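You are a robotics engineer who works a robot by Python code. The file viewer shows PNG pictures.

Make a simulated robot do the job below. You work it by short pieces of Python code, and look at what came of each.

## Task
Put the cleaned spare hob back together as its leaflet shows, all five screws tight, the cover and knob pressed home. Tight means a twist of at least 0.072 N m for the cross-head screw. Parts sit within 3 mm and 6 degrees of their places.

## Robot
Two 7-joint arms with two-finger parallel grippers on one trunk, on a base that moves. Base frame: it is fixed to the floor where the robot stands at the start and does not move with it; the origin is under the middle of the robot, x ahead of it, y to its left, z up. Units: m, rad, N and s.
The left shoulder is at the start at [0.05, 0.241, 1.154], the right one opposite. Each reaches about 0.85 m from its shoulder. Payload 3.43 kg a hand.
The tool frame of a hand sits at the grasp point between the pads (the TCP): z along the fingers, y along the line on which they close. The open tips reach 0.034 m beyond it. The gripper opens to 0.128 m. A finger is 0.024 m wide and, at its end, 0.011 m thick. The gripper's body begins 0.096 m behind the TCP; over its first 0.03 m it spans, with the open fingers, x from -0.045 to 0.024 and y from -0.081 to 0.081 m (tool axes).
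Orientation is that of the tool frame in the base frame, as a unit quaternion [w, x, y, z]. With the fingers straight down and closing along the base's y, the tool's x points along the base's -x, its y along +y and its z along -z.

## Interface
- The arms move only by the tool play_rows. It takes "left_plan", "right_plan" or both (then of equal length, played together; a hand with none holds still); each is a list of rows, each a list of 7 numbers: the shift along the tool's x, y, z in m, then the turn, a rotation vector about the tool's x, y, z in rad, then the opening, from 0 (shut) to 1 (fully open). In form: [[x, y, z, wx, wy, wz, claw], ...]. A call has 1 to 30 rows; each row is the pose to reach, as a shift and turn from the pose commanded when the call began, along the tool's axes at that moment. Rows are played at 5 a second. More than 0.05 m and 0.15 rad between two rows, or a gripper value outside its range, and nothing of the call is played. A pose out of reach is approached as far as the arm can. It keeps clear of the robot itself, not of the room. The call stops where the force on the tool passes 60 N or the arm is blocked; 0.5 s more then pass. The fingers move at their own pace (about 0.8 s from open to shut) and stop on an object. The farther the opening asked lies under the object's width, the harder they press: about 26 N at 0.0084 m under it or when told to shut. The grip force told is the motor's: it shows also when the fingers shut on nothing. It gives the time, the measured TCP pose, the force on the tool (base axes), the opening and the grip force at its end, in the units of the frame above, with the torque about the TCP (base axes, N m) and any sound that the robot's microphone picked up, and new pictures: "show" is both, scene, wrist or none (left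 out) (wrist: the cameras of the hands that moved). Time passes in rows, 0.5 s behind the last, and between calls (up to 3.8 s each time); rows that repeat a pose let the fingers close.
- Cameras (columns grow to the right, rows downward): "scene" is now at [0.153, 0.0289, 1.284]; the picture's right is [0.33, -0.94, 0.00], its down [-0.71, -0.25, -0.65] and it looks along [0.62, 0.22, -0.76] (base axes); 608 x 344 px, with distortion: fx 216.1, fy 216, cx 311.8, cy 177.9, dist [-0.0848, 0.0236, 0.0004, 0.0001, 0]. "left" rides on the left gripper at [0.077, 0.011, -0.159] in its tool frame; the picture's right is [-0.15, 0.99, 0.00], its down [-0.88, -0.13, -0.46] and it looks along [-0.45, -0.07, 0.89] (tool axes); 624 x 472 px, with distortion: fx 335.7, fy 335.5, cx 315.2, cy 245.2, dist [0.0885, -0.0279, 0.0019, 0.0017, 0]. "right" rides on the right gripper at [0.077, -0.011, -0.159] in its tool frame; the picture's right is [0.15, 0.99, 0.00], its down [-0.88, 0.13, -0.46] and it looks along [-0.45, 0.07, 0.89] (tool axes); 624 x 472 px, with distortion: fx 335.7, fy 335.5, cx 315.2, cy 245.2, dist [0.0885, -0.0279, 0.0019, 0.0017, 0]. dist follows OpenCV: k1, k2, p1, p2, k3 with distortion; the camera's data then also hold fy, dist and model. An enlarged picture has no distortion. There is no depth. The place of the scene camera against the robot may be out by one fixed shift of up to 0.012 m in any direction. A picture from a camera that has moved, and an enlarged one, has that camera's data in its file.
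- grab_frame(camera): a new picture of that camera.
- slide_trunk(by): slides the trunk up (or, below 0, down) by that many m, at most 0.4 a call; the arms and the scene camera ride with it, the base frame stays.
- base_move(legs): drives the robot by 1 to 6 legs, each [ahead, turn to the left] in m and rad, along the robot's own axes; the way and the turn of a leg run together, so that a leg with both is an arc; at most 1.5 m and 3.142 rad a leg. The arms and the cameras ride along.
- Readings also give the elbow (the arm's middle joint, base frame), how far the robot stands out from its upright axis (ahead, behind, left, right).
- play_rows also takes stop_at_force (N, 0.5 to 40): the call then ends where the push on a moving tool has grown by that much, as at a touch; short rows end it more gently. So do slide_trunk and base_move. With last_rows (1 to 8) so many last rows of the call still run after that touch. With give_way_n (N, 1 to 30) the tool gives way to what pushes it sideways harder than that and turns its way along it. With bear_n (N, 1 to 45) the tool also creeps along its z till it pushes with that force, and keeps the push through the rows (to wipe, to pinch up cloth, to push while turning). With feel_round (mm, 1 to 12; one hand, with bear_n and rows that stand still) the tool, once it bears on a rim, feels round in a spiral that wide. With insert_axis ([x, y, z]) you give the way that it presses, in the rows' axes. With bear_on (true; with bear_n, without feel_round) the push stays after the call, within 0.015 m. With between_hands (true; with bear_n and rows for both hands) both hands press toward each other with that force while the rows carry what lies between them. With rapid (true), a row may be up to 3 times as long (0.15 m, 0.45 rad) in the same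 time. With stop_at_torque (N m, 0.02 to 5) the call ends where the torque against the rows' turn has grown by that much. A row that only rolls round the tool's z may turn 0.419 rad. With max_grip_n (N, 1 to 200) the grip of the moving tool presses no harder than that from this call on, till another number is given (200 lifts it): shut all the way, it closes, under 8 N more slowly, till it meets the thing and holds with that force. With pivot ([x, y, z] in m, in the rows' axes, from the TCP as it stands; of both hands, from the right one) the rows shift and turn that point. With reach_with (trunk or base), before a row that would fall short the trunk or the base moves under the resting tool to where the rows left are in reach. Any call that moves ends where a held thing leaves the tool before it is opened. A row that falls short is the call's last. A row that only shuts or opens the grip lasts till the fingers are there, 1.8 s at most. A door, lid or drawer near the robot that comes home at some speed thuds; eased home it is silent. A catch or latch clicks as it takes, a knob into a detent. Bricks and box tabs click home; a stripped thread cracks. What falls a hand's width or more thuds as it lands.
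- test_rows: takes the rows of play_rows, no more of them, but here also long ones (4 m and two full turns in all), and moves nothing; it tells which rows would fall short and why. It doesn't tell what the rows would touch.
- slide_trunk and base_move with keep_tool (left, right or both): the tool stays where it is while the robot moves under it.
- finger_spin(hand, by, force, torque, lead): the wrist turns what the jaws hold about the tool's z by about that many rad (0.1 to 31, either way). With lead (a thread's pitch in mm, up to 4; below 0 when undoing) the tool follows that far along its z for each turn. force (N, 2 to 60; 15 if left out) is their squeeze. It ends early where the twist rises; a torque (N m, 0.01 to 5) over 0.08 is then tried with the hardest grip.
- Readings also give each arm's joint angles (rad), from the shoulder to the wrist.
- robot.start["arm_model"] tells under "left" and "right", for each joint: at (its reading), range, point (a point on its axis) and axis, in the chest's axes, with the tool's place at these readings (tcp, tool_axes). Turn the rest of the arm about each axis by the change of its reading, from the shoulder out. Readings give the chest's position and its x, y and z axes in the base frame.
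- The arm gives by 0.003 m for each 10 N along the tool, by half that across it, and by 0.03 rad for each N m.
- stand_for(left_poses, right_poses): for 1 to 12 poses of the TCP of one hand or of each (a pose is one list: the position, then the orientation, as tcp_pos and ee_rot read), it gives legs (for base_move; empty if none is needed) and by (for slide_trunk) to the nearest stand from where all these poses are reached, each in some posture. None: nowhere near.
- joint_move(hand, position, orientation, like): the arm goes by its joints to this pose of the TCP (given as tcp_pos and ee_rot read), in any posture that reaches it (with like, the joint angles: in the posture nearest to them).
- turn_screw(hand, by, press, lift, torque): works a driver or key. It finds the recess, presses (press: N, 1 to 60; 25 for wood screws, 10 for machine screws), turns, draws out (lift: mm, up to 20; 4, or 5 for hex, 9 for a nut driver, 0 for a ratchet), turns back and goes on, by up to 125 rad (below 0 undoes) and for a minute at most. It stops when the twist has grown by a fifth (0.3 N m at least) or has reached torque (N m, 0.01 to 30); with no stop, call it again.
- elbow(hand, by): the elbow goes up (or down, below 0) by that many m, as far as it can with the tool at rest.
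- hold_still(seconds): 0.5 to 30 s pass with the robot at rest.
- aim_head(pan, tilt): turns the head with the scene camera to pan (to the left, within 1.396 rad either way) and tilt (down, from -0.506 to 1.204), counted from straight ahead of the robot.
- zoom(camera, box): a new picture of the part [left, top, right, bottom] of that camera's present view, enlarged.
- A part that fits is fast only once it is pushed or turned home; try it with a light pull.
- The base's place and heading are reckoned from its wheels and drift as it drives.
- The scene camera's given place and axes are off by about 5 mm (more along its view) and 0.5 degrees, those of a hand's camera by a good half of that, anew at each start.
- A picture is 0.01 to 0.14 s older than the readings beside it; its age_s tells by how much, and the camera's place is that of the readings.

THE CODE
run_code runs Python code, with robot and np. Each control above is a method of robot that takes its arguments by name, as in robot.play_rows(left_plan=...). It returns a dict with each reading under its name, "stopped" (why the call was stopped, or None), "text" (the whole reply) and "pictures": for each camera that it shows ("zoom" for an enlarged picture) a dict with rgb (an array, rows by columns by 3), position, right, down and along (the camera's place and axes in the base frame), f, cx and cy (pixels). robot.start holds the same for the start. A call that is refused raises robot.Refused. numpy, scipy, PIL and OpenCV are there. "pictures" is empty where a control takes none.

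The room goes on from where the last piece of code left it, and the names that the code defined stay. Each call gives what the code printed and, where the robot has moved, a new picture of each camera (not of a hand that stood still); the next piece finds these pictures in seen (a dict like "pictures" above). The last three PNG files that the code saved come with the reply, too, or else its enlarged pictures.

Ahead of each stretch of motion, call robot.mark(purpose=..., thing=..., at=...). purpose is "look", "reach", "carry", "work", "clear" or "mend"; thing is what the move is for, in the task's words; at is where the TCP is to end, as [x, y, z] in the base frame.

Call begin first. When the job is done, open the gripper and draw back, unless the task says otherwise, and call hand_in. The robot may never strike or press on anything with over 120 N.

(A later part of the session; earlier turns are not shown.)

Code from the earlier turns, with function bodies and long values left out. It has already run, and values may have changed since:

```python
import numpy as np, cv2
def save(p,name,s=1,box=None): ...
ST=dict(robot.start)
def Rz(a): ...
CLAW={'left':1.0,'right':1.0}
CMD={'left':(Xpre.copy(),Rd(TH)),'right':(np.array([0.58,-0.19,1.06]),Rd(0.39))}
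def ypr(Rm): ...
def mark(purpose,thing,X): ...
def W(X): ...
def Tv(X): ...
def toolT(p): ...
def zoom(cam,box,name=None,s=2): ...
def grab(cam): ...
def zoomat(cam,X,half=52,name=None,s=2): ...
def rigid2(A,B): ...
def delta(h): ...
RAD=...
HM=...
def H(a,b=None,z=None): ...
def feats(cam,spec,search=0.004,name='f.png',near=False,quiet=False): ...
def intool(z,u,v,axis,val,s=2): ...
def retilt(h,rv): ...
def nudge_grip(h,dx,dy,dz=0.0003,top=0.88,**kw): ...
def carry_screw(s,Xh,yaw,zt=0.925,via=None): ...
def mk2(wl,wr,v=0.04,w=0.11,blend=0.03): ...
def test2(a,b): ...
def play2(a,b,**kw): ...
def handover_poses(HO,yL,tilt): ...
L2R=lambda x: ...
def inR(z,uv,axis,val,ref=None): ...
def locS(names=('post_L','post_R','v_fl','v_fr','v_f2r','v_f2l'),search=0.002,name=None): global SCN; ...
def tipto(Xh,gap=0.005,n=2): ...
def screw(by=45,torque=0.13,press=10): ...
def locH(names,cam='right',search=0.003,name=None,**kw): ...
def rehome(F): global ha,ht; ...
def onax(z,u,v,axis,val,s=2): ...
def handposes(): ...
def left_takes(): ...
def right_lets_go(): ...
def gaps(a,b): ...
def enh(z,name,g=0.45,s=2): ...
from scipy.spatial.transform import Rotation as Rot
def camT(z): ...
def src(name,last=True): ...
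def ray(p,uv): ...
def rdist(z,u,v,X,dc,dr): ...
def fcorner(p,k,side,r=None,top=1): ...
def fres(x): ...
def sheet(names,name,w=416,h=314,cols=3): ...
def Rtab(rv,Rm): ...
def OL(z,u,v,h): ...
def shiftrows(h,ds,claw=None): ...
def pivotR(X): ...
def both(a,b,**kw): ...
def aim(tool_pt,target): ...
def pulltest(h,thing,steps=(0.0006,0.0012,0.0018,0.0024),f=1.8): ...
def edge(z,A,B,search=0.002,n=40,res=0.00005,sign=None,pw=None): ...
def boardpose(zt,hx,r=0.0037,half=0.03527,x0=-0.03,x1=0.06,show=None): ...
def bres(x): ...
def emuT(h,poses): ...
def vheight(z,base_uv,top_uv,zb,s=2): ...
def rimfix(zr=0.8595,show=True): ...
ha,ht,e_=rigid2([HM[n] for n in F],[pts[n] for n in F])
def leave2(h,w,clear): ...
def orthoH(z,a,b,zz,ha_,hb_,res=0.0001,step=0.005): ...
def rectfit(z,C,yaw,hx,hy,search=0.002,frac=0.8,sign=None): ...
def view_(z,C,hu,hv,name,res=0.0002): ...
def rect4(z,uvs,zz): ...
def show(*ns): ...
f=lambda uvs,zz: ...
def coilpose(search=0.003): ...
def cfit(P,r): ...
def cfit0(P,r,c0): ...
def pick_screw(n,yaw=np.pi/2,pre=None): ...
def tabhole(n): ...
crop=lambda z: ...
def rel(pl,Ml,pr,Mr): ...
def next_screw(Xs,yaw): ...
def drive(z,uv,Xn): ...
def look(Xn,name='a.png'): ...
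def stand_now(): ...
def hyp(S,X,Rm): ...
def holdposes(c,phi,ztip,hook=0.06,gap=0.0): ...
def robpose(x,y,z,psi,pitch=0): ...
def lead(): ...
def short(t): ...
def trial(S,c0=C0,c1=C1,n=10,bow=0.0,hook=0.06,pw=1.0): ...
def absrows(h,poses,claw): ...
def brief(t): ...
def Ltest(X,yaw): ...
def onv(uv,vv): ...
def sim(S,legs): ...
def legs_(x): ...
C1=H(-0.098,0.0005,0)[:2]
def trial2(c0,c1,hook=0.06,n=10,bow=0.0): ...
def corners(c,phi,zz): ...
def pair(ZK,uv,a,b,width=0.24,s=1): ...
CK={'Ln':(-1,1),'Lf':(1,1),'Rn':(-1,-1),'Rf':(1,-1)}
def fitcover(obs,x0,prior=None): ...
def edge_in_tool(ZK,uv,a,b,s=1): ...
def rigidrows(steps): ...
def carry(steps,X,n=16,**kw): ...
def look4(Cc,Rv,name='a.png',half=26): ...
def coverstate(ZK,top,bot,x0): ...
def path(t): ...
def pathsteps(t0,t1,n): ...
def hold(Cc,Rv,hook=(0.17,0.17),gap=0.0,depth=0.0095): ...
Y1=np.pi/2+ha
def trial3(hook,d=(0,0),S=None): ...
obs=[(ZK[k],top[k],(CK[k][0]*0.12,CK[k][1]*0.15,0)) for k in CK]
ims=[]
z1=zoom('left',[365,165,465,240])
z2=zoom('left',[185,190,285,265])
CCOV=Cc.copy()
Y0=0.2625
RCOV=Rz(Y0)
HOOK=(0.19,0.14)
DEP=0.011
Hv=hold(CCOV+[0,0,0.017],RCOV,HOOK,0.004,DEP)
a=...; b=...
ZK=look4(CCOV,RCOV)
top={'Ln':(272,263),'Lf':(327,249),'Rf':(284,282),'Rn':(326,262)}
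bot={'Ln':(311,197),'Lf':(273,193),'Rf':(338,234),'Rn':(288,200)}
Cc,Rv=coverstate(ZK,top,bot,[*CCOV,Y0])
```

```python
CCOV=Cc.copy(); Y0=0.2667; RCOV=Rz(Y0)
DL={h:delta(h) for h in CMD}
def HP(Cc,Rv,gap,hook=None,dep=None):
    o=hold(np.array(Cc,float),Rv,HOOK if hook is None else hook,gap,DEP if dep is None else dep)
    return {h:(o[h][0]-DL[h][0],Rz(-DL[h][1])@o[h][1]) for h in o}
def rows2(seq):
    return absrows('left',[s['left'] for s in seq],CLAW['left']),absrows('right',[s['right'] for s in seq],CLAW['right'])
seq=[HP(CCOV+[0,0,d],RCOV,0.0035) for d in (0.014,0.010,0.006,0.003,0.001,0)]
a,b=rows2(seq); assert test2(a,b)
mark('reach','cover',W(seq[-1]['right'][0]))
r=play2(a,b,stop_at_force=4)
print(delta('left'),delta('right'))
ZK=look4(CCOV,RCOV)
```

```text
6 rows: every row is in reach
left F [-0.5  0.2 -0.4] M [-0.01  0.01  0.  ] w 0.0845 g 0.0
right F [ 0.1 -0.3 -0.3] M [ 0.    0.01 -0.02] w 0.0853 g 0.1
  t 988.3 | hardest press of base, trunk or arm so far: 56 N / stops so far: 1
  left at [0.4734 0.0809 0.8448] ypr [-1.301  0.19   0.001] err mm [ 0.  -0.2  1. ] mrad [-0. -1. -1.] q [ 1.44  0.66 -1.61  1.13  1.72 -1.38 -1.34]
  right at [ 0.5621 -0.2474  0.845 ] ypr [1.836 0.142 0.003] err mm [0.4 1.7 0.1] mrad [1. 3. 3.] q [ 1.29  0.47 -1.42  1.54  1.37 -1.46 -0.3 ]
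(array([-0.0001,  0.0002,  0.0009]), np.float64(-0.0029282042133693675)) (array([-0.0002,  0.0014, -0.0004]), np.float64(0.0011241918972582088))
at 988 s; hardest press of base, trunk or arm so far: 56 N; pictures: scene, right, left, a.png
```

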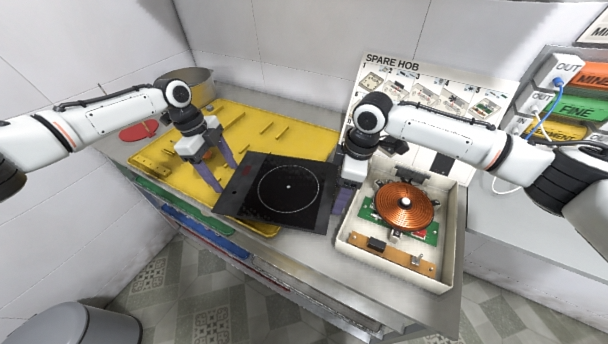

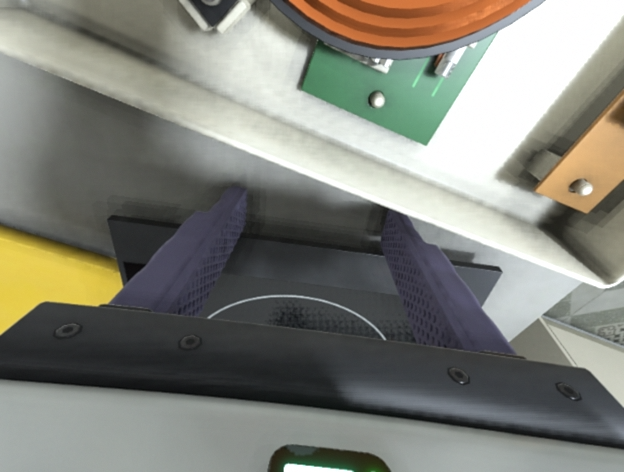

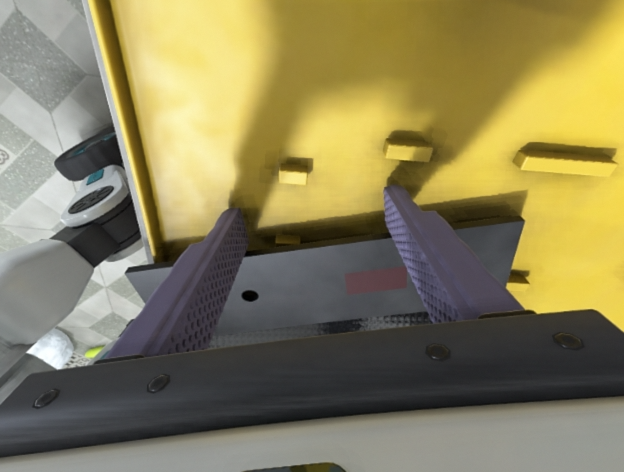

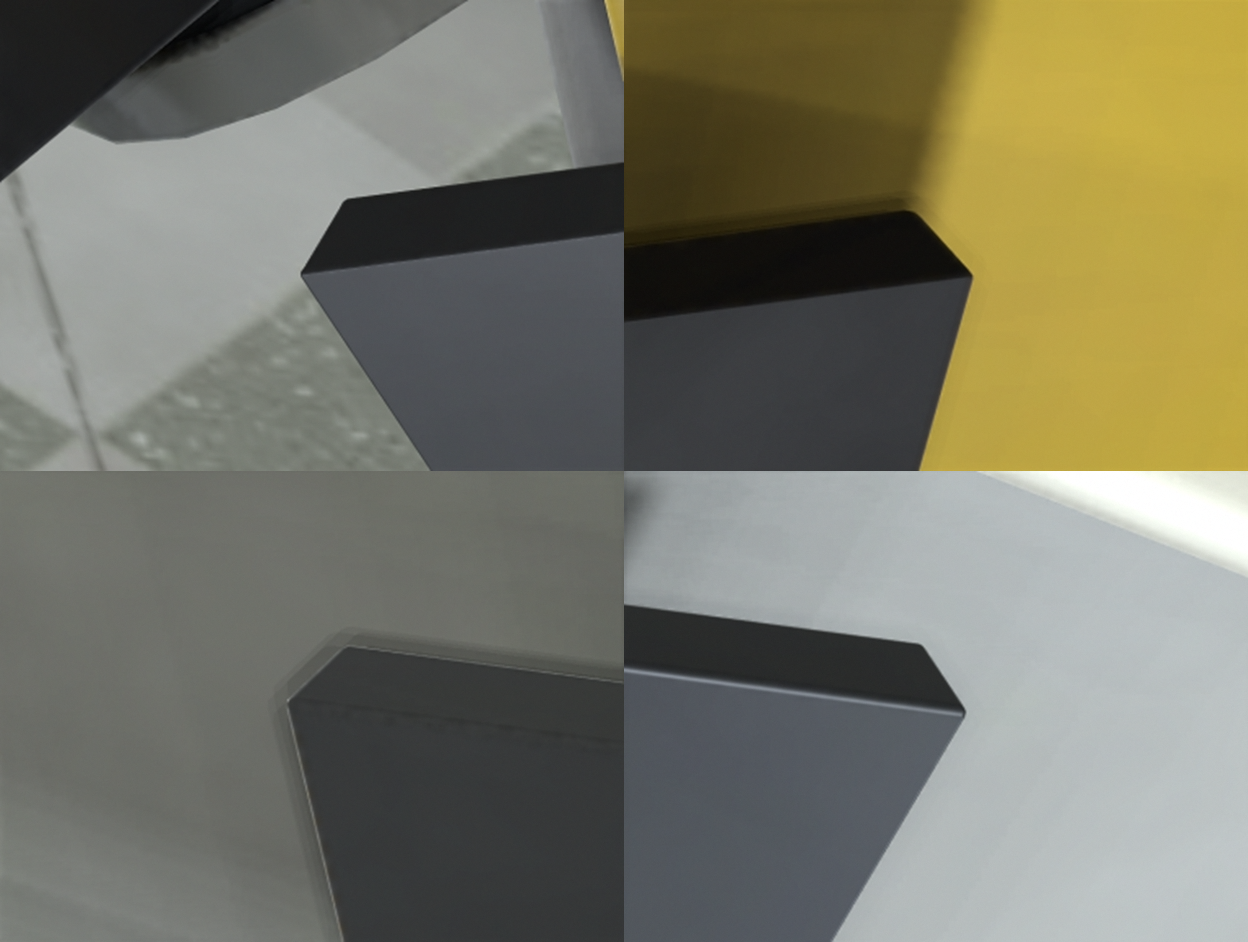

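```python
DL={h:delta(h) for h in CMD}
GAP=-0.006
seq=[HP(CCOV+[0,0,0.0003],RCOV,g) for g in (0.0015,0,-0.0015,-0.003,-0.0045,GAP,GAP)]
a,b=rows2(seq); assert test2(a,b)
mark('reach','cover',W(seq[-1]['right'][0]))
r=play2(a,b)
def forces(yaw):
    for h in CMD: print(h,'F in cover axes',(Rz(-yaw)@Tv(ST[h+'_ft_force'])).round(1),'M',(Rz(-yaw)@Tv(ST[h+'_moment'])).round(2))
forces(Y0)
ZK=look4(CCOV,RCOV)
```

```text
7 rows: every row is in reach
left F [-2.   9.4  0.4] M [ 0.22  0.05 -0.16] w 0.0844 g 0.1
right F [  1.6 -10.4   1.7] M [-0.29 -0.04  0.3 ] w 0.0854 g 0.3
  t 989.7 | hardest press of base, trunk or arm so far: 56 N / stops so far: 1
  left at [0.4718 0.0772 0.8447] ypr [-1.302  0.177  0.002] err mm [-2.6  5.6  0.5] mrad [13.  1. -1.] q [ 1.45  0.66 -1.61  1.16  1.7  -1.38 -1.31]
  right at [ 0.5608 -0.2437  0.8453] ypr [1.838 0.125 0.006] err mm [ 1.6 -4.2 -1. ] mrad [-16.   2.   2.] q [ 1.3   0.44 -1.42  1.52  1.37 -1.47 -0.3 ]
left F in cover axes [0.6 9.6 0.4] M [ 0.22 -0.01 -0.16]
right F in cover axes [ -1.2 -10.5   1.7] M [-0.29  0.03  0.3 ]
at 990 s; hardest press of base, trunk or arm so far: 56 N; pictures: scene, right, left, a.png
```

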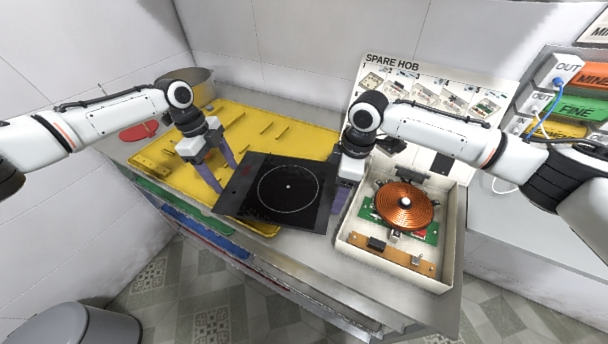

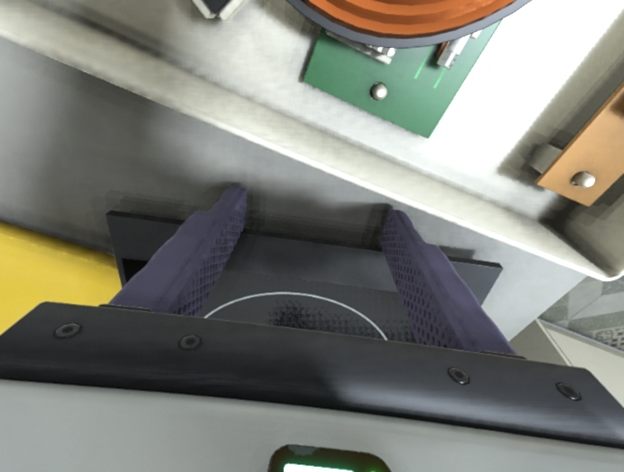

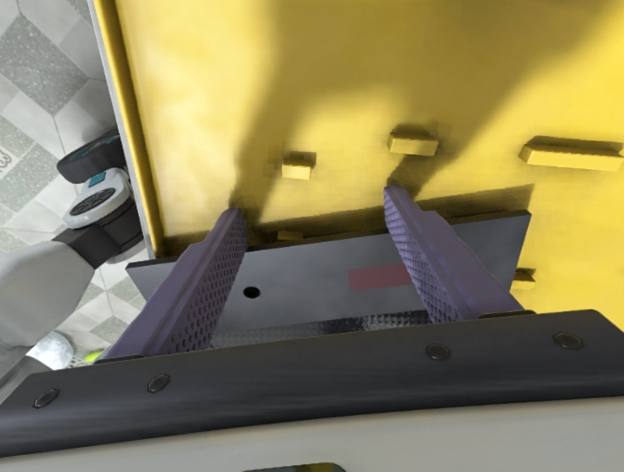

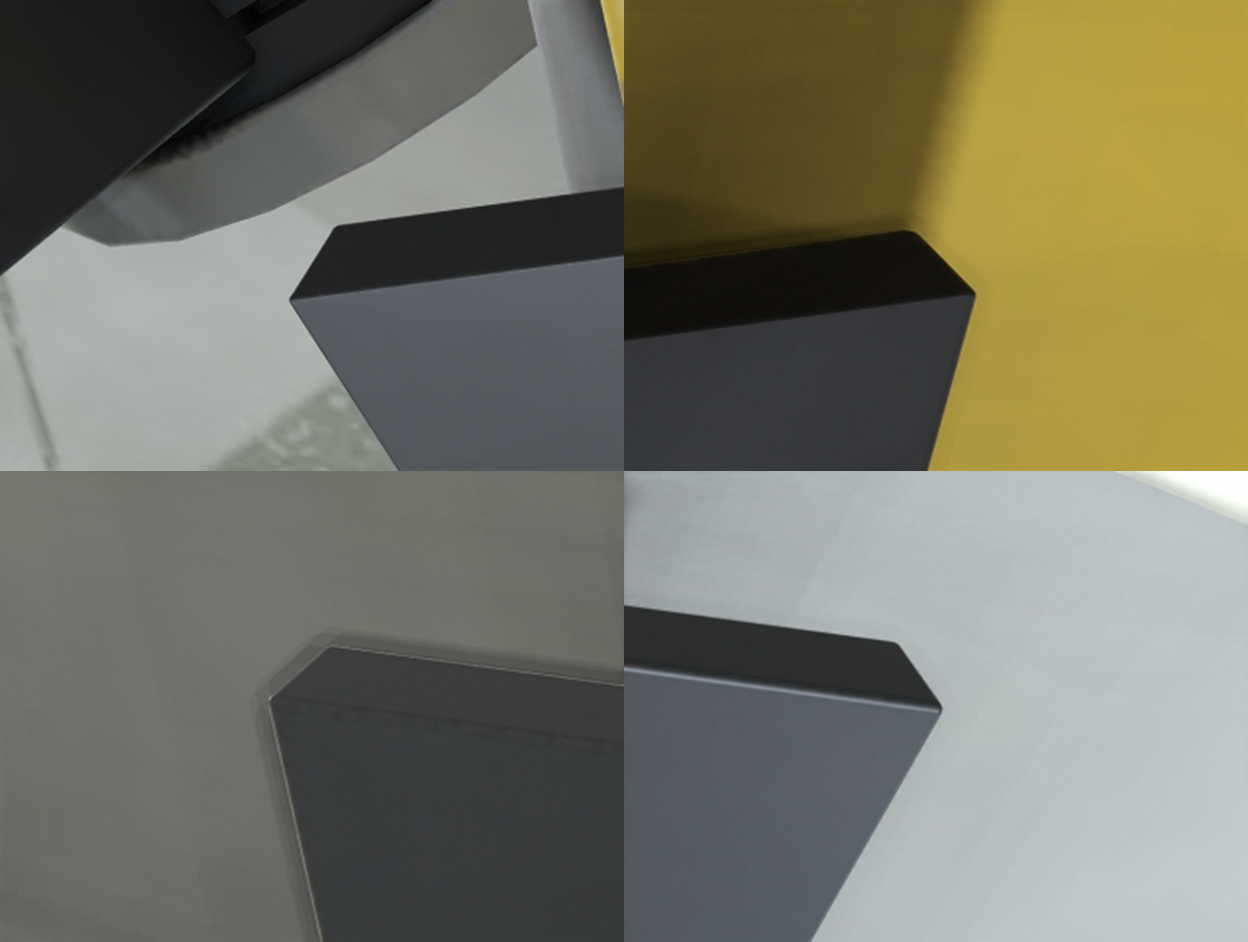

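```python
DL={'left':(DL['left'][0],DL['left'][1]+0.003),'right':(DL['right'][0],DL['right'][1]-0.006)}
GAP=-0.0145
seq=[HP(CCOV+[0,0,0.0005],RCOV,g) for g in (-0.008,-0.0105,-0.013,GAP,GAP)]
a,b=rows2(seq); assert test2(a,b)
mark('reach','cover',W(seq[-1]['right'][0]))
r=play2(a,b)
forces(Y0)
ZK=look4(CCOV,RCOV)
```

```text
5 rows: every row is in reach
left F [-6.2 21.9  0.3] M [ 0.59  0.13 -0.33] w 0.0845 g 0.2
right F [  5.9 -26.7   6.5] M [-0.64 -0.1   0.33] w 0.0854 g 0.0
  t 990.8 | hardest press of base, trunk or arm so far: 56 N / stops so far: 1
  left at [0.4718 0.0776 0.8455] ypr [-1.302  0.156  0.001] err mm [-4.9 14.2  1.1] mrad [34.  8.  3.] q [ 1.45  0.65 -1.61  1.17  1.68 -1.38 -1.29]
  right at [ 0.5614 -0.2415  0.8463] ypr [1.842 0.105 0.005] err mm [  4.4 -10.3  -0.2] mrad [-35.  -4.   0.] q [ 1.31  0.43 -1.42  1.5   1.36 -1.49 -0.3 ]
left F in cover axes [-0.2 22.8  0.3] M [ 0.61 -0.03 -0.33]
right F in cover axes [ -1.4 -27.3   6.5] M [-0.65  0.08  0.33]
at 991 s; hardest press of base, trunk or arm so far: 56 N; pictures: scene, a.png
```

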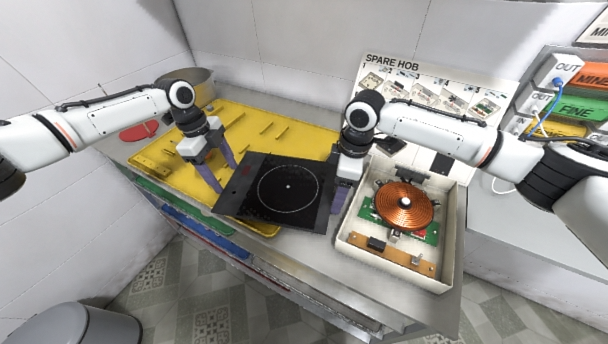

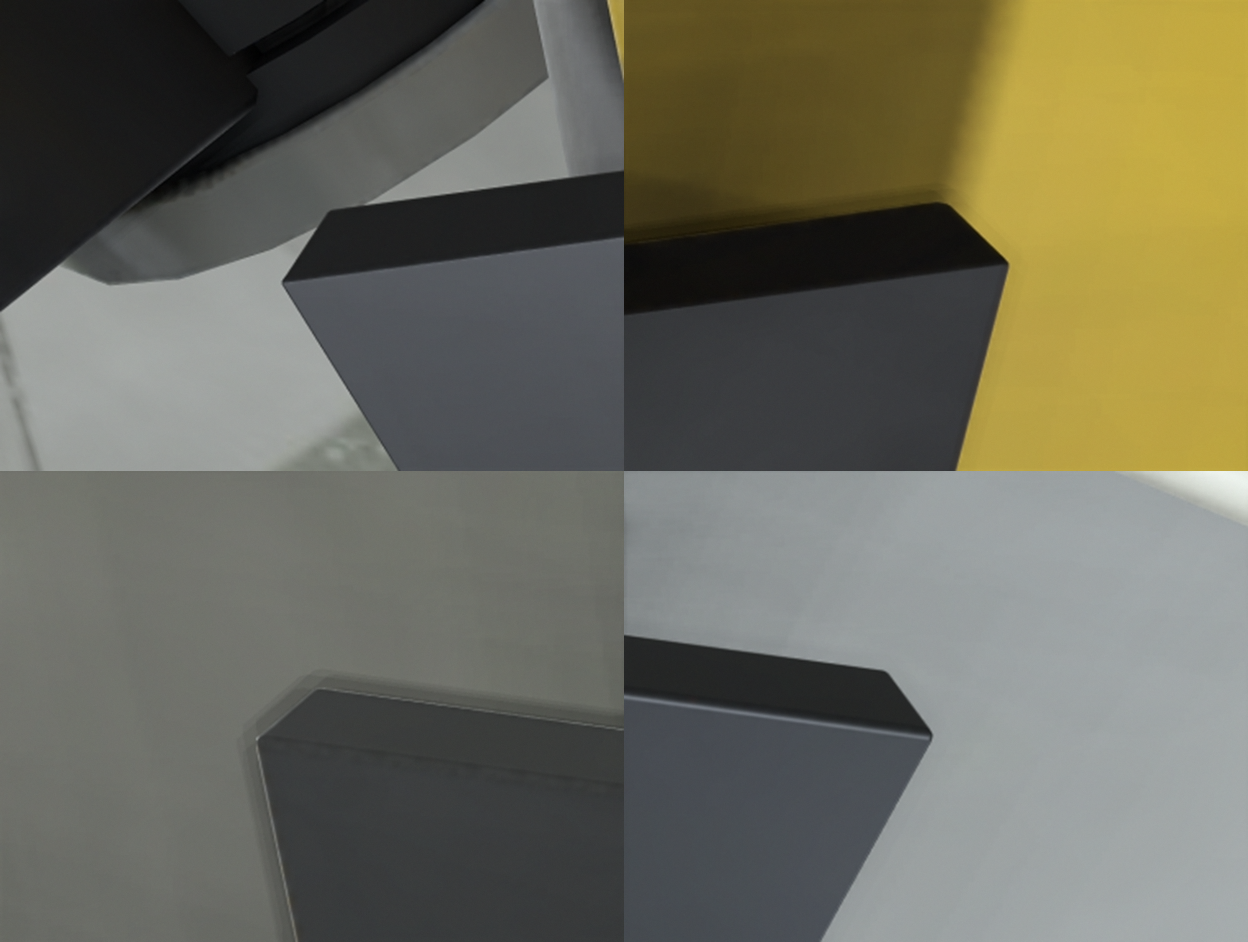

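```python
top={'Ln':(282,283),'Lf':(384,263),'Rf':(257,267),'Rn':(308,264)}
bot={'Ln':(329,211),'Lf':(321,202),'Rf':(319,217),'Rn':(263,199)}
Cc,Rv=coverstate(ZK,top,bot,[*CCOV,Y0])
def corners_now():
    "corner pictures, aimed by where the corners sat in the hands"
    Z={}
    for k in CK:
        h='left' if k[0]=='L' else 'right'; p,Rm=toolT(grab(h)); Z[k]=zoomat(h,p+Rm@KT[k],half=26)
    save(np.vstack([np.hstack([Z['Ln']['rgb'],Z['Lf']['rgb']]),np.hstack([Z['Rf']['rgb'],Z['Rn']['rgb']])]),'a.png',1); return Z
KT={}
for k in CK:
    p,Rm=toolT(ZK[k]); KT[k]=Rm.T@(Cc+Rv@[CK[k][0]*0.12,CK[k][1]*0.15,-0.003]-p)
ZC=0.899
seq=[HP(np.r_[CCOV[:2],z],RCOV,GAP) for z in CCOV[2]+np.array([0.003,0.007,0.012,0.019,0.028,0.038,0.048,0.058,0.066,0.072,ZC-CCOV[2]])]
a,b=rows2(seq); assert test2(a,b)
mark('carry','cover',W(seq[-1]['right'][0]))
r=play2(a,b); forces(Y0)
ZK=corners_now()
```

```text
Ln top [[-13.04, -118.89, 22.81], [-12.83, 121.11, 22.81]] bottom [[-12.09, -118.86, 28.53], [-11.99, 121.14, 28.53]]
Rn top [[-12.55, 119.13, 23.84], [-12.54, -120.87, 23.84]] bottom [[-11.87, 119.16, 29.45], [-12.11, -120.84, 29.45]]
  cover [ 0.5177 -0.0829  0.8251] tilt/turn mrad [6.2 2.7 2.1] res [0.11 0.19 0.13 0.19 0.1  0.16 0.23 0.15]
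11 rows: every row is in reach
left F [-6.7 24.5 -1.8] M [ 0.69  0.11 -0.29] w 0.0845 g 0.0
right F [  6.9 -23.9  -3. ] M [-0.73 -0.15  0.38] w 0.0851 g 0.1
  t 993.4 | hardest press of base, trunk or arm so far: 56 N / stops so far: 1
  left at [0.4713 0.0771 0.9158] ypr [-1.299  0.149 -0.001] err mm [-5.4 13.7 -2.4] mrad [39. 11.  5.] q [ 1.56  0.68 -1.56  1.21  1.7  -1.52 -1.25]
  right at [ 0.5607 -0.2415  0.9164] ypr [1.845 0.098 0.008] err mm [  3.7 -10.2  -4. ] mrad [-43.  -4.   4.] q [ 1.41  0.42 -1.35  1.53  1.45 -1.62 -0.28]
left F in cover axes [-0.  25.4 -1.8] M [ 0.7  -0.08 -0.29]
right F in cover axes [  0.3 -24.9  -3. ] M [-0.74  0.05  0.38]
at 993 s; hardest press of base, trunk or arm so far: 56 N; pictures: scene, right, left, a.png
```

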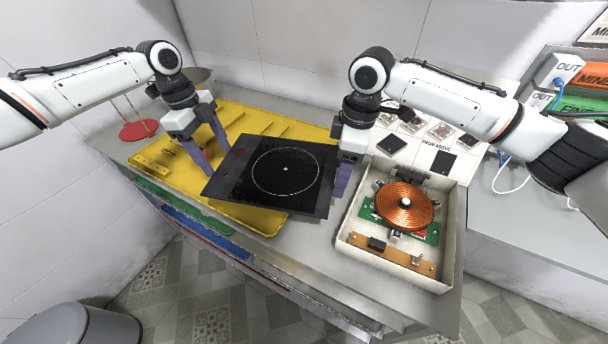

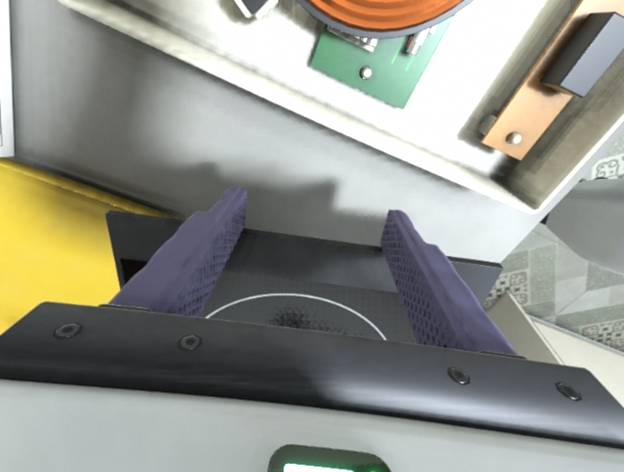

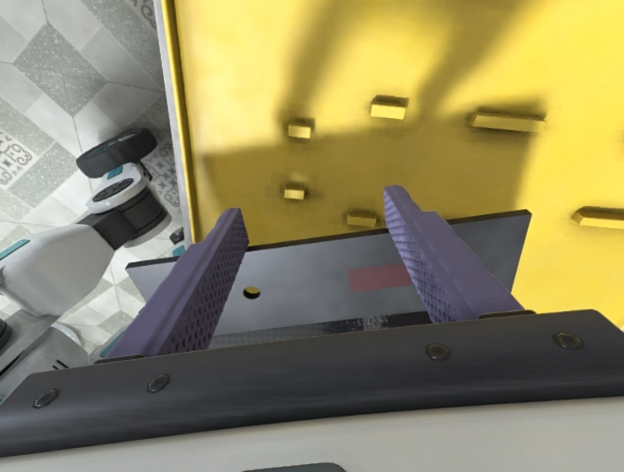

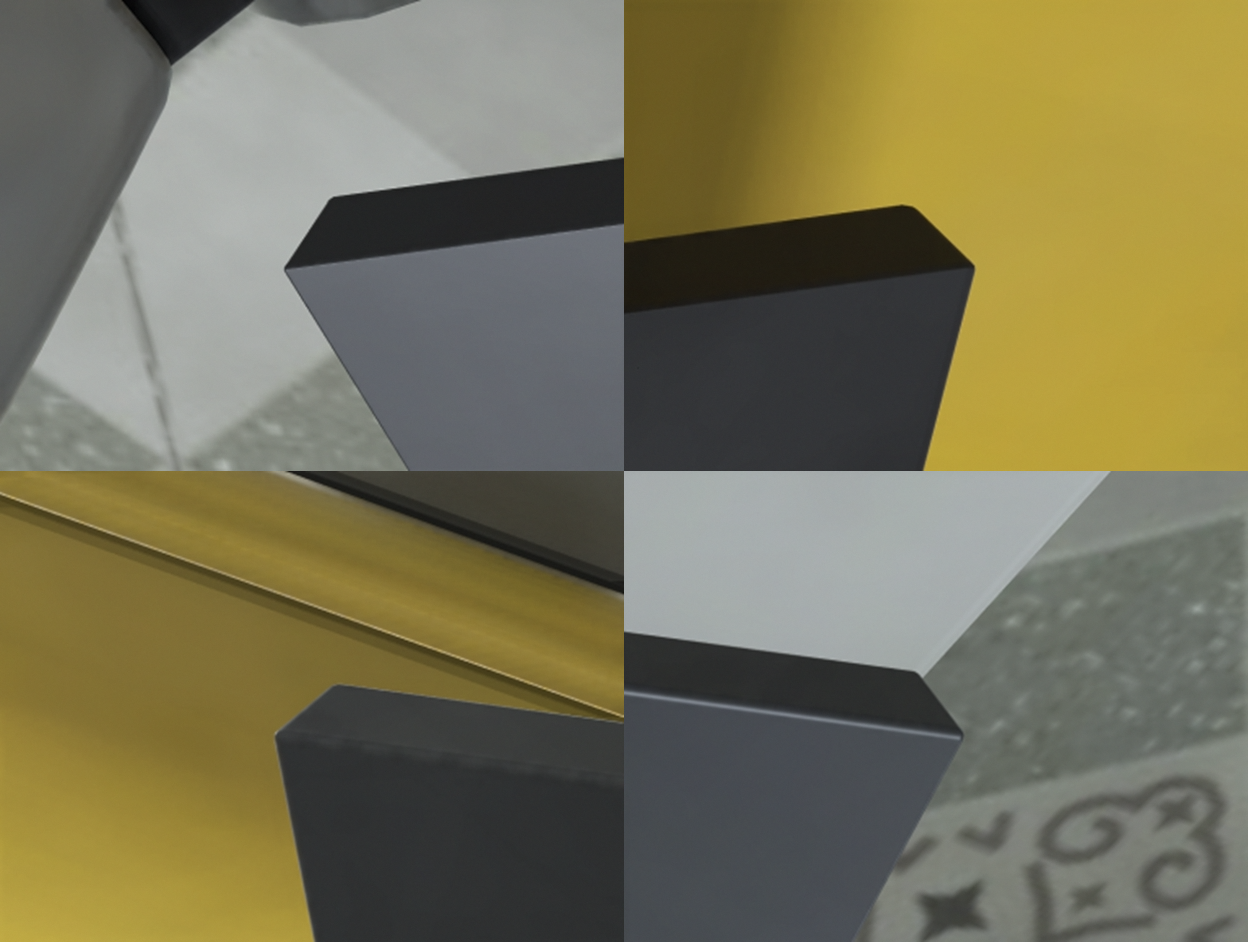

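```python
top={'Ln':(285,269),'Lf':(351,267),'Rf':(276,264),'Rn':(339,265)}
bot={'Ln':(333,197),'Lf':(287,205),'Rf':(338,213),'Rn':(294,200)}
Cc,Rv=coverstate(ZK,top,bot,[*CCOV[:2],0.895,Y0])
def at_t(t,gap=None,z=None): return HP(np.r_[CCOV[:2]+(C1-CCOV[:2])*t,ZC if z is None else z],Rz(Y0+(Y1-Y0)*t),GAP if gap is None else gap)
def easy(n):
    st=np.ones(n); st[0]=st[-1]=0.35; st[1]=st[-2]=0.7; return np.cumsum(st)/st.sum()
def leg(t0,t1,n,g1=None):
    global GAP
    g1=GAP if g1 is None else g1
    seq=[at_t(t0+(t1-t0)*s,GAP+(g1-GAP)*s) for s in easy(n)]
    a,b=rows2(seq); assert test2(a,b)
    mark('carry','cover',W(seq[-1]['right'][0]))
    r=play2(a,b); GAP=g1; forces(Y0+(Y1-Y0)*t1); return r
r=leg(0,0.25,14)
ZK=corners_now()
```

```text
Ln top [[-12.96, -118.77, 22.75], [-12.9, 121.23, 22.75]] bottom [[-12.04, -118.74, 28.56], [-12.06, 121.26, 28.56]]
Rn top [[-12.47, 119.06, 23.78], [-12.7, -120.94, 23.78]] bottom [[-11.79, 119.1, 29.39], [-12.23, -120.9, 29.39]]
  cover [ 0.5167 -0.0831  0.8953] tilt/turn mrad [6.3 0.9 3.7] res [0.03 0.35 0.27 0.1  0.06 0.33 0.44 0.18]
14 rows: every row is in reach
left F [-14.9  22.1  -2.7] M [ 0.63  0.38 -0.15] w 0.0845 g 0.1
right F [ 13.8 -22.4  -2.5] M [-0.68 -0.41  0.32] w 0.0851 g 0.2
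  t 996.5 | hardest press of base, trunk or arm so far: 56 N / stops so far: 1
  left at [ 0.4387 -0.027   0.9148] ypr [-0.973  0.141 -0.001] err mm [-6.8 11.2 -3.4] mrad [40. 29. -1.] q [ 1.56  0.74 -1.59  1.68  1.63 -1.43 -0.52]
  right at [ 0.6247 -0.3005  0.9164] ypr [2.17  0.098 0.009] err mm [ 7.6 -9.8 -3.9] mrad [-40. -16.  -4.] q [ 1.4   0.56 -1.32  1.43  1.48 -1.65 -0.84]
left F in cover axes [ 0.1 26.6 -2.7] M [ 0.73 -0.04 -0.15]
right F in cover axes [ -1.2 -26.3  -2.5] M [-0.79  0.05  0.32]
at 997 s; hardest press of base, trunk or arm so far: 56 N; pictures: scene, right, left, a.png
```

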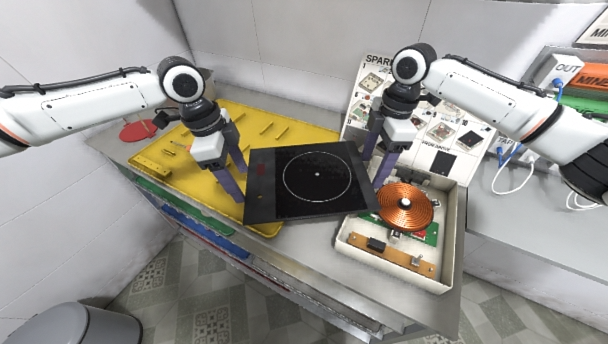

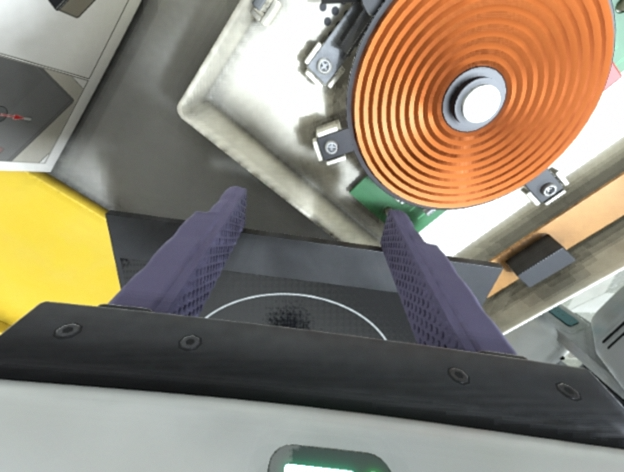

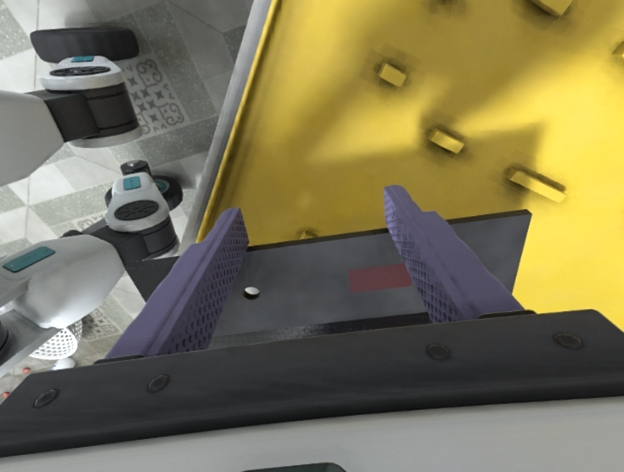

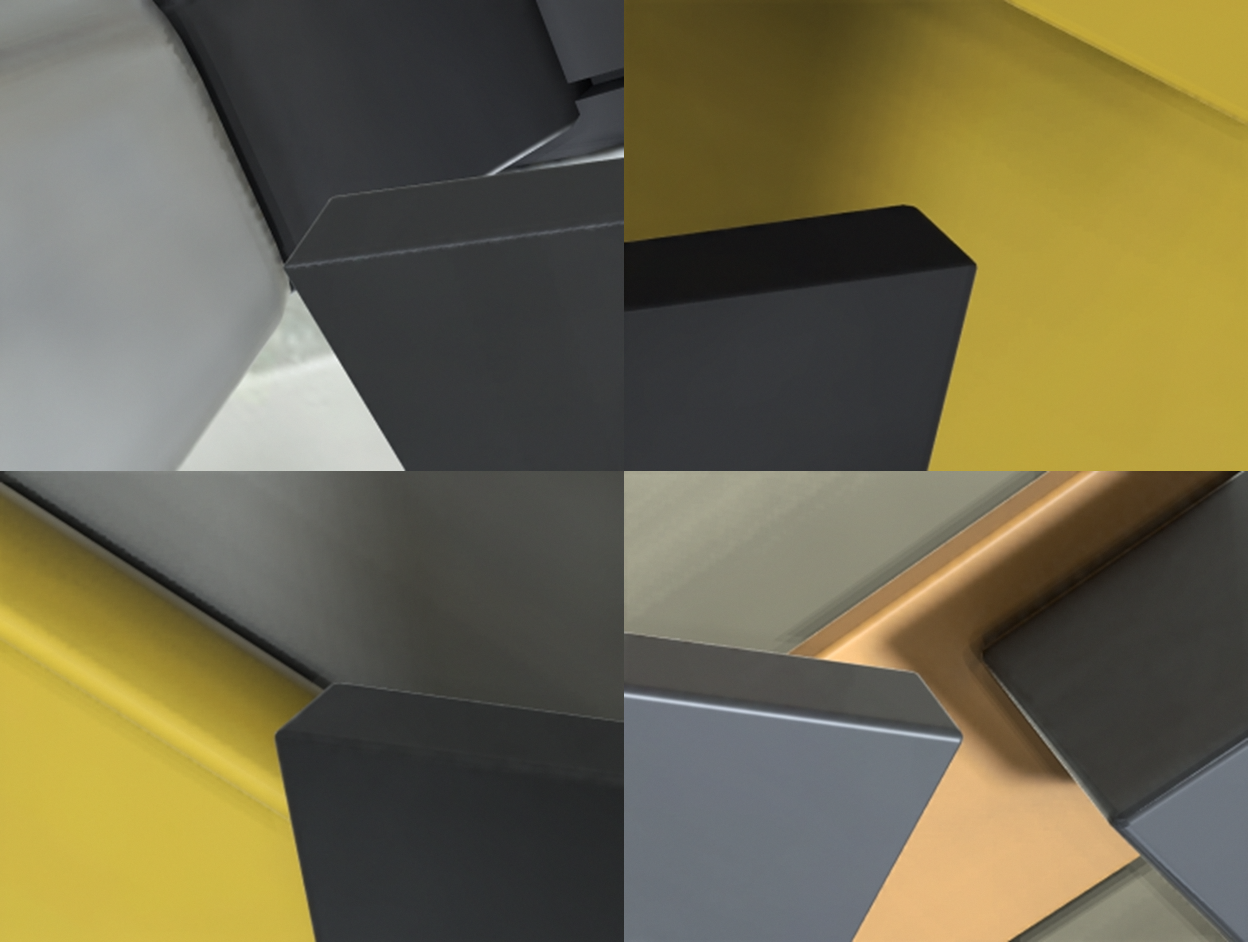

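```python
print({k:(HM[k],RAD.get(k)) for k in HM})
F=feats('right',{n:(H(n),RAD[n]) for n in ('sL','sR','sF','cap')},search=0.005)
A=[np.array(HM[n]) for n in F]; B=[F[n][2] for n in F]
print(rigid2(A,B), ha, ht)
```

```text
{'brk_L': ((0, 0.046, 0.8207), 0.0029), 'brk_R': ((0, -0.046, 0.8207), 0.0029), 'post_L': ((-0.034, 0.0761, 0.8387), 0.0029), 'post_R': ((-0.034, -0.0761, 0.8387), 0.0029), 'post_front': ((-0.166, 0, 0.8387), 0.0029), 'v_fl': ((-0.028, 0.014, 0.8112), 0.00228), 'v_fr': ((-0.028, -0.014, 0.8112), 0.00228), 'v_bl': ((0.028, 0.014, 0.8112), 0.00228), 'v_br': ((0.028, -0.014, 0.8112), 0.00228), 'v_b2r': ((0.021, -0.0245, 0.8112), 0.00228), 'v_b2l': ((0.021, 0.0245, 0.8112), 0.00228), 'v_f2r': ((-0.021, -0.0245, 0.8112), 0.00228), 'v_f2l': ((-0.021, 0.0245, 0.8112), 0.00228), 'pinD_L': (array([-0.2141,  0.0852,  0.8418]), None), 'pinD_R': (array([-0.2141, -0.0852,  0.8418]), None), 'pinM_R': (array([-0.11 , -0.088,  0.825]), 0.0018), 'pinM_L': (array([-0.11 ,  0.088,  0.825]), 0.0018), 'sR': (array([-0.034 , -0.0761,  0.8455]), 0.00285), 'sL': (array([-0.034 ,  0.0761,  0.8455]), 0.00285), 'sF': (array([-0.166 ,  0.    ,  0.8455]), 0.00285), 'cap': (array([-0.078 ,  0.    ,  0.8588]), 0.0098), 'shaft': (array([-0.2143, -0.0497,  0.877 ]), 0.0016)}
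  sL         [ 0.6358 -0.3275  0.8455] d=[-1.76  0.81] r=2.87 q=10.5
  sR         [ 0.6362 -0.4854  0.8455] d=[-5. -5.] r=2.60 q=0.0
  sF         [ 0.5049 -0.4068  0.8455] d=[-2.45  0.69] r=2.88 q=14.6
  cap        [ 0.5934 -0.4047  0.8588] d=[-1.94  0.73] r=9.83 q=11.8
(np.float64(0.002528410391054344), array([ 0.6706, -0.4059,  0.    ]), array([[ 0.0006, -0.0024],
       [ 0.0006,  0.0034],
       [-0.0004,  0.0005],
       [-0.0008, -0.0014]])) 0.023771287949821012 [ 0.6734 -0.4035  0.    ]
at 997 s; hardest press of base, trunk or arm so far: 56 N; pictures: f.png
```

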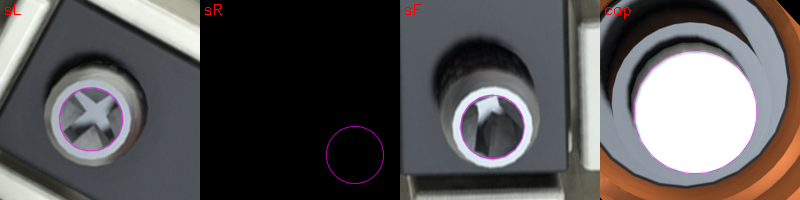

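```python
ht=ht+np.array([-0.002,0.00075,0]); C1=H(-0.098,0.0005,0)[:2]; print(C1)
r=leg(0.25,0.6,18)
ZK=corners_now()
```

```text
[ 0.5734 -0.4046]
18 rows: every row is in reach
left F [-23.5  13.3  -3.1] M [ 0.53  0.55 -0.21] w 0.0845 g 0.2
right F [ 23.7 -13.1  -3.2] M [-0.53 -0.6   0.17] w 0.0851 g 0.9
  t 1000.8 | hardest press of base, trunk or arm so far: 56 N / stops so far: 1
  left at [ 0.4069 -0.1977  0.9136] ypr [-0.514  0.138  0.005] err mm [-10.5   4.5  -4.7] mrad [30. 43. -6.] q [ 1.62  0.46 -1.64  2.01  1.51 -1.4   0.57]
  right at [ 0.6952 -0.3594  0.9171] ypr [2.631 0.102 0.001] err mm [11.8 -8.1 -3.2] mrad [-20. -33.  -8.] q [ 1.44  0.61 -1.33  1.2   1.51 -1.68 -1.57]
left F in cover axes [ 0.2 27.  -3.1] M [ 0.74 -0.19 -0.21]
right F in cover axes [  0.  -27.1  -3.2] M [-0.78  0.17  0.17]
at 1001 s; hardest press of base, trunk or arm so far: 56 N; pictures: scene, right, left, a.png
```

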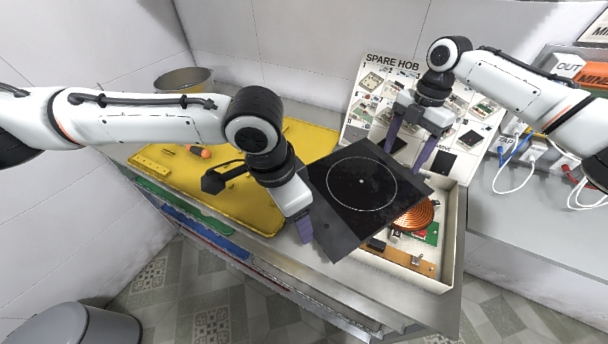

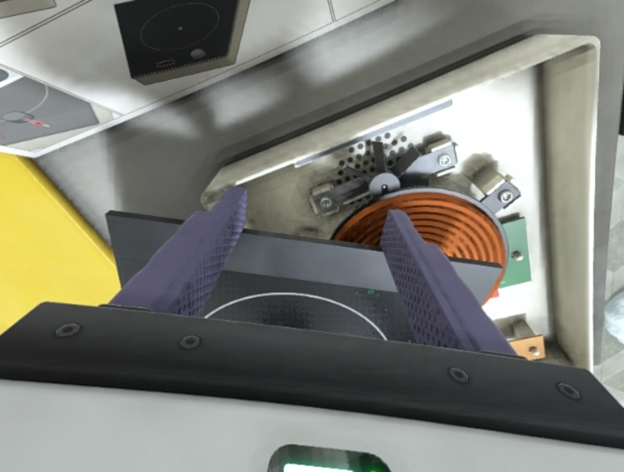

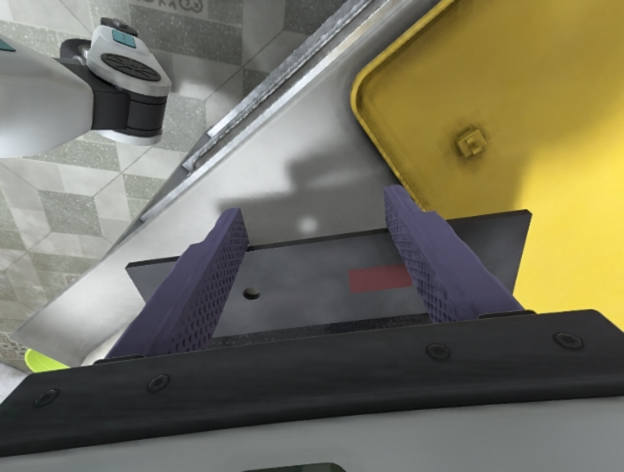

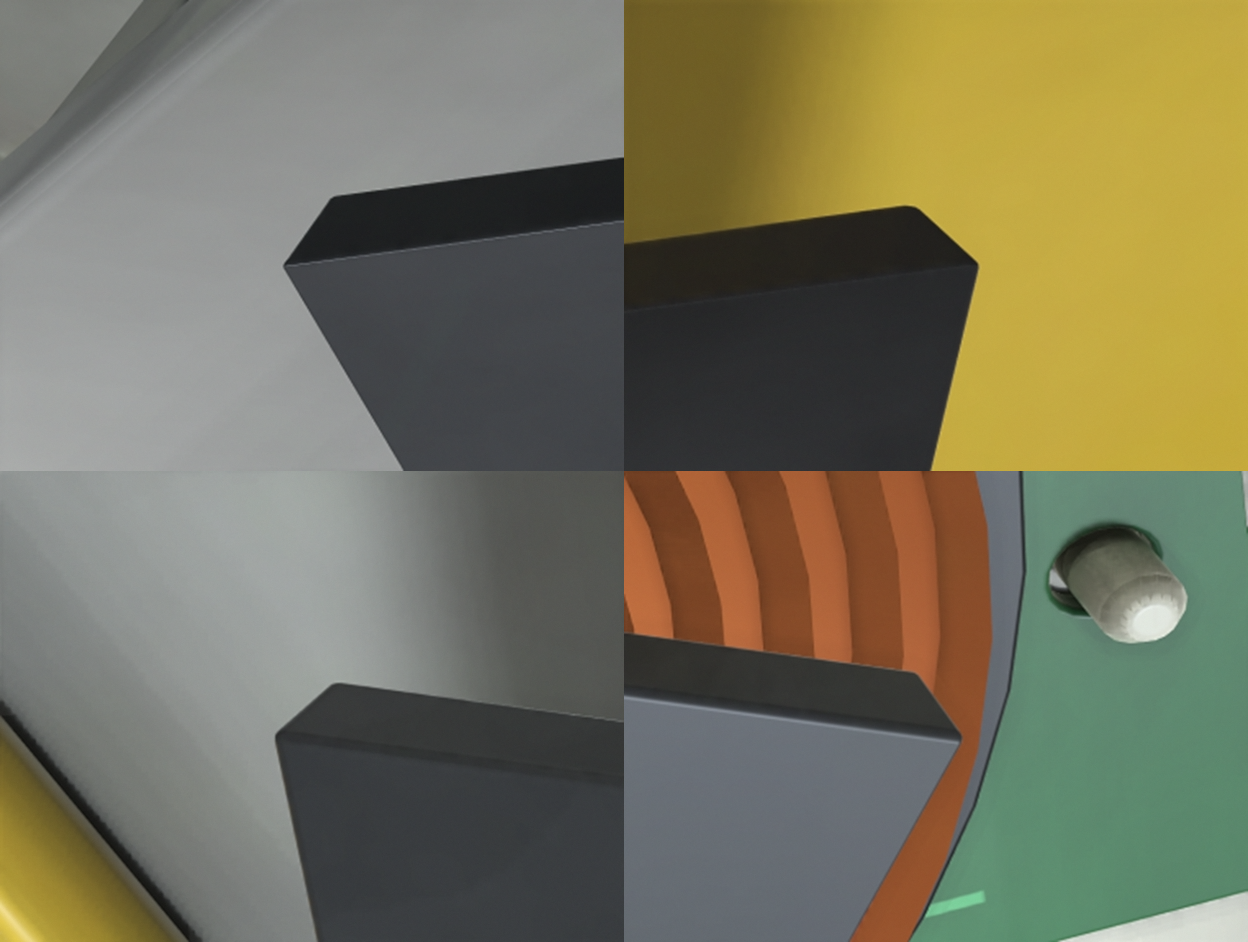

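```python
seq=[at_t(t) for t in np.linspace(0.65,1,8)]+[at_t(1,z=0.868),at_t(1,0.004,z=0.868),at_t(1,0.006,z=0.90)]
a,b=rows2(seq); print(test2(a,b))
r=leg(0.6,0.86,14)
print(ST['left_elbow'] if 'left_elbow' in ST else [k for k in ST])
ZK=corners_now()
```

```text
11 rows: every row is in reach
True
14 rows: every row is in reach
left F [-28.2   5.   -2.6] M [0.23 0.79 0.03] w 0.0845 g 0.1
right F [28.4 -6.1 -1.8] M [-0.23 -0.79  0.22] w 0.0851 g 0.2
  t 1004.1 | hardest press of base, trunk or arm so far: 56 N / stops so far: 1
  left at [ 0.4019 -0.3357  0.913 ] ypr [-0.169  0.137  0.008] err mm [-12.9  -0.5  -5.3] mrad [17. 51. -6.] q [ 1.62  0.01 -1.63  1.9   1.47 -1.46  1.25]
  right at [ 0.7267 -0.3899  0.9196] ypr [ 2.977  0.096 -0.001] err mm [11.6 -4.4 -0.7] mrad [ -6. -43.  -7.] q [ 1.48  0.61 -1.36  1.05  1.52 -1.71 -2.06]
left F in cover axes [ 0.4 28.6 -2.6] M [ 0.82 -0.1   0.03]
right F in cover axes [ -1.5 -29.   -1.8] M [-0.82  0.1   0.22]
[0.3005, 0.0823, 1.1657]
at 1004 s; hardest press of base, trunk or arm so far: 56 N; pictures: scene, right, left, a.png
```

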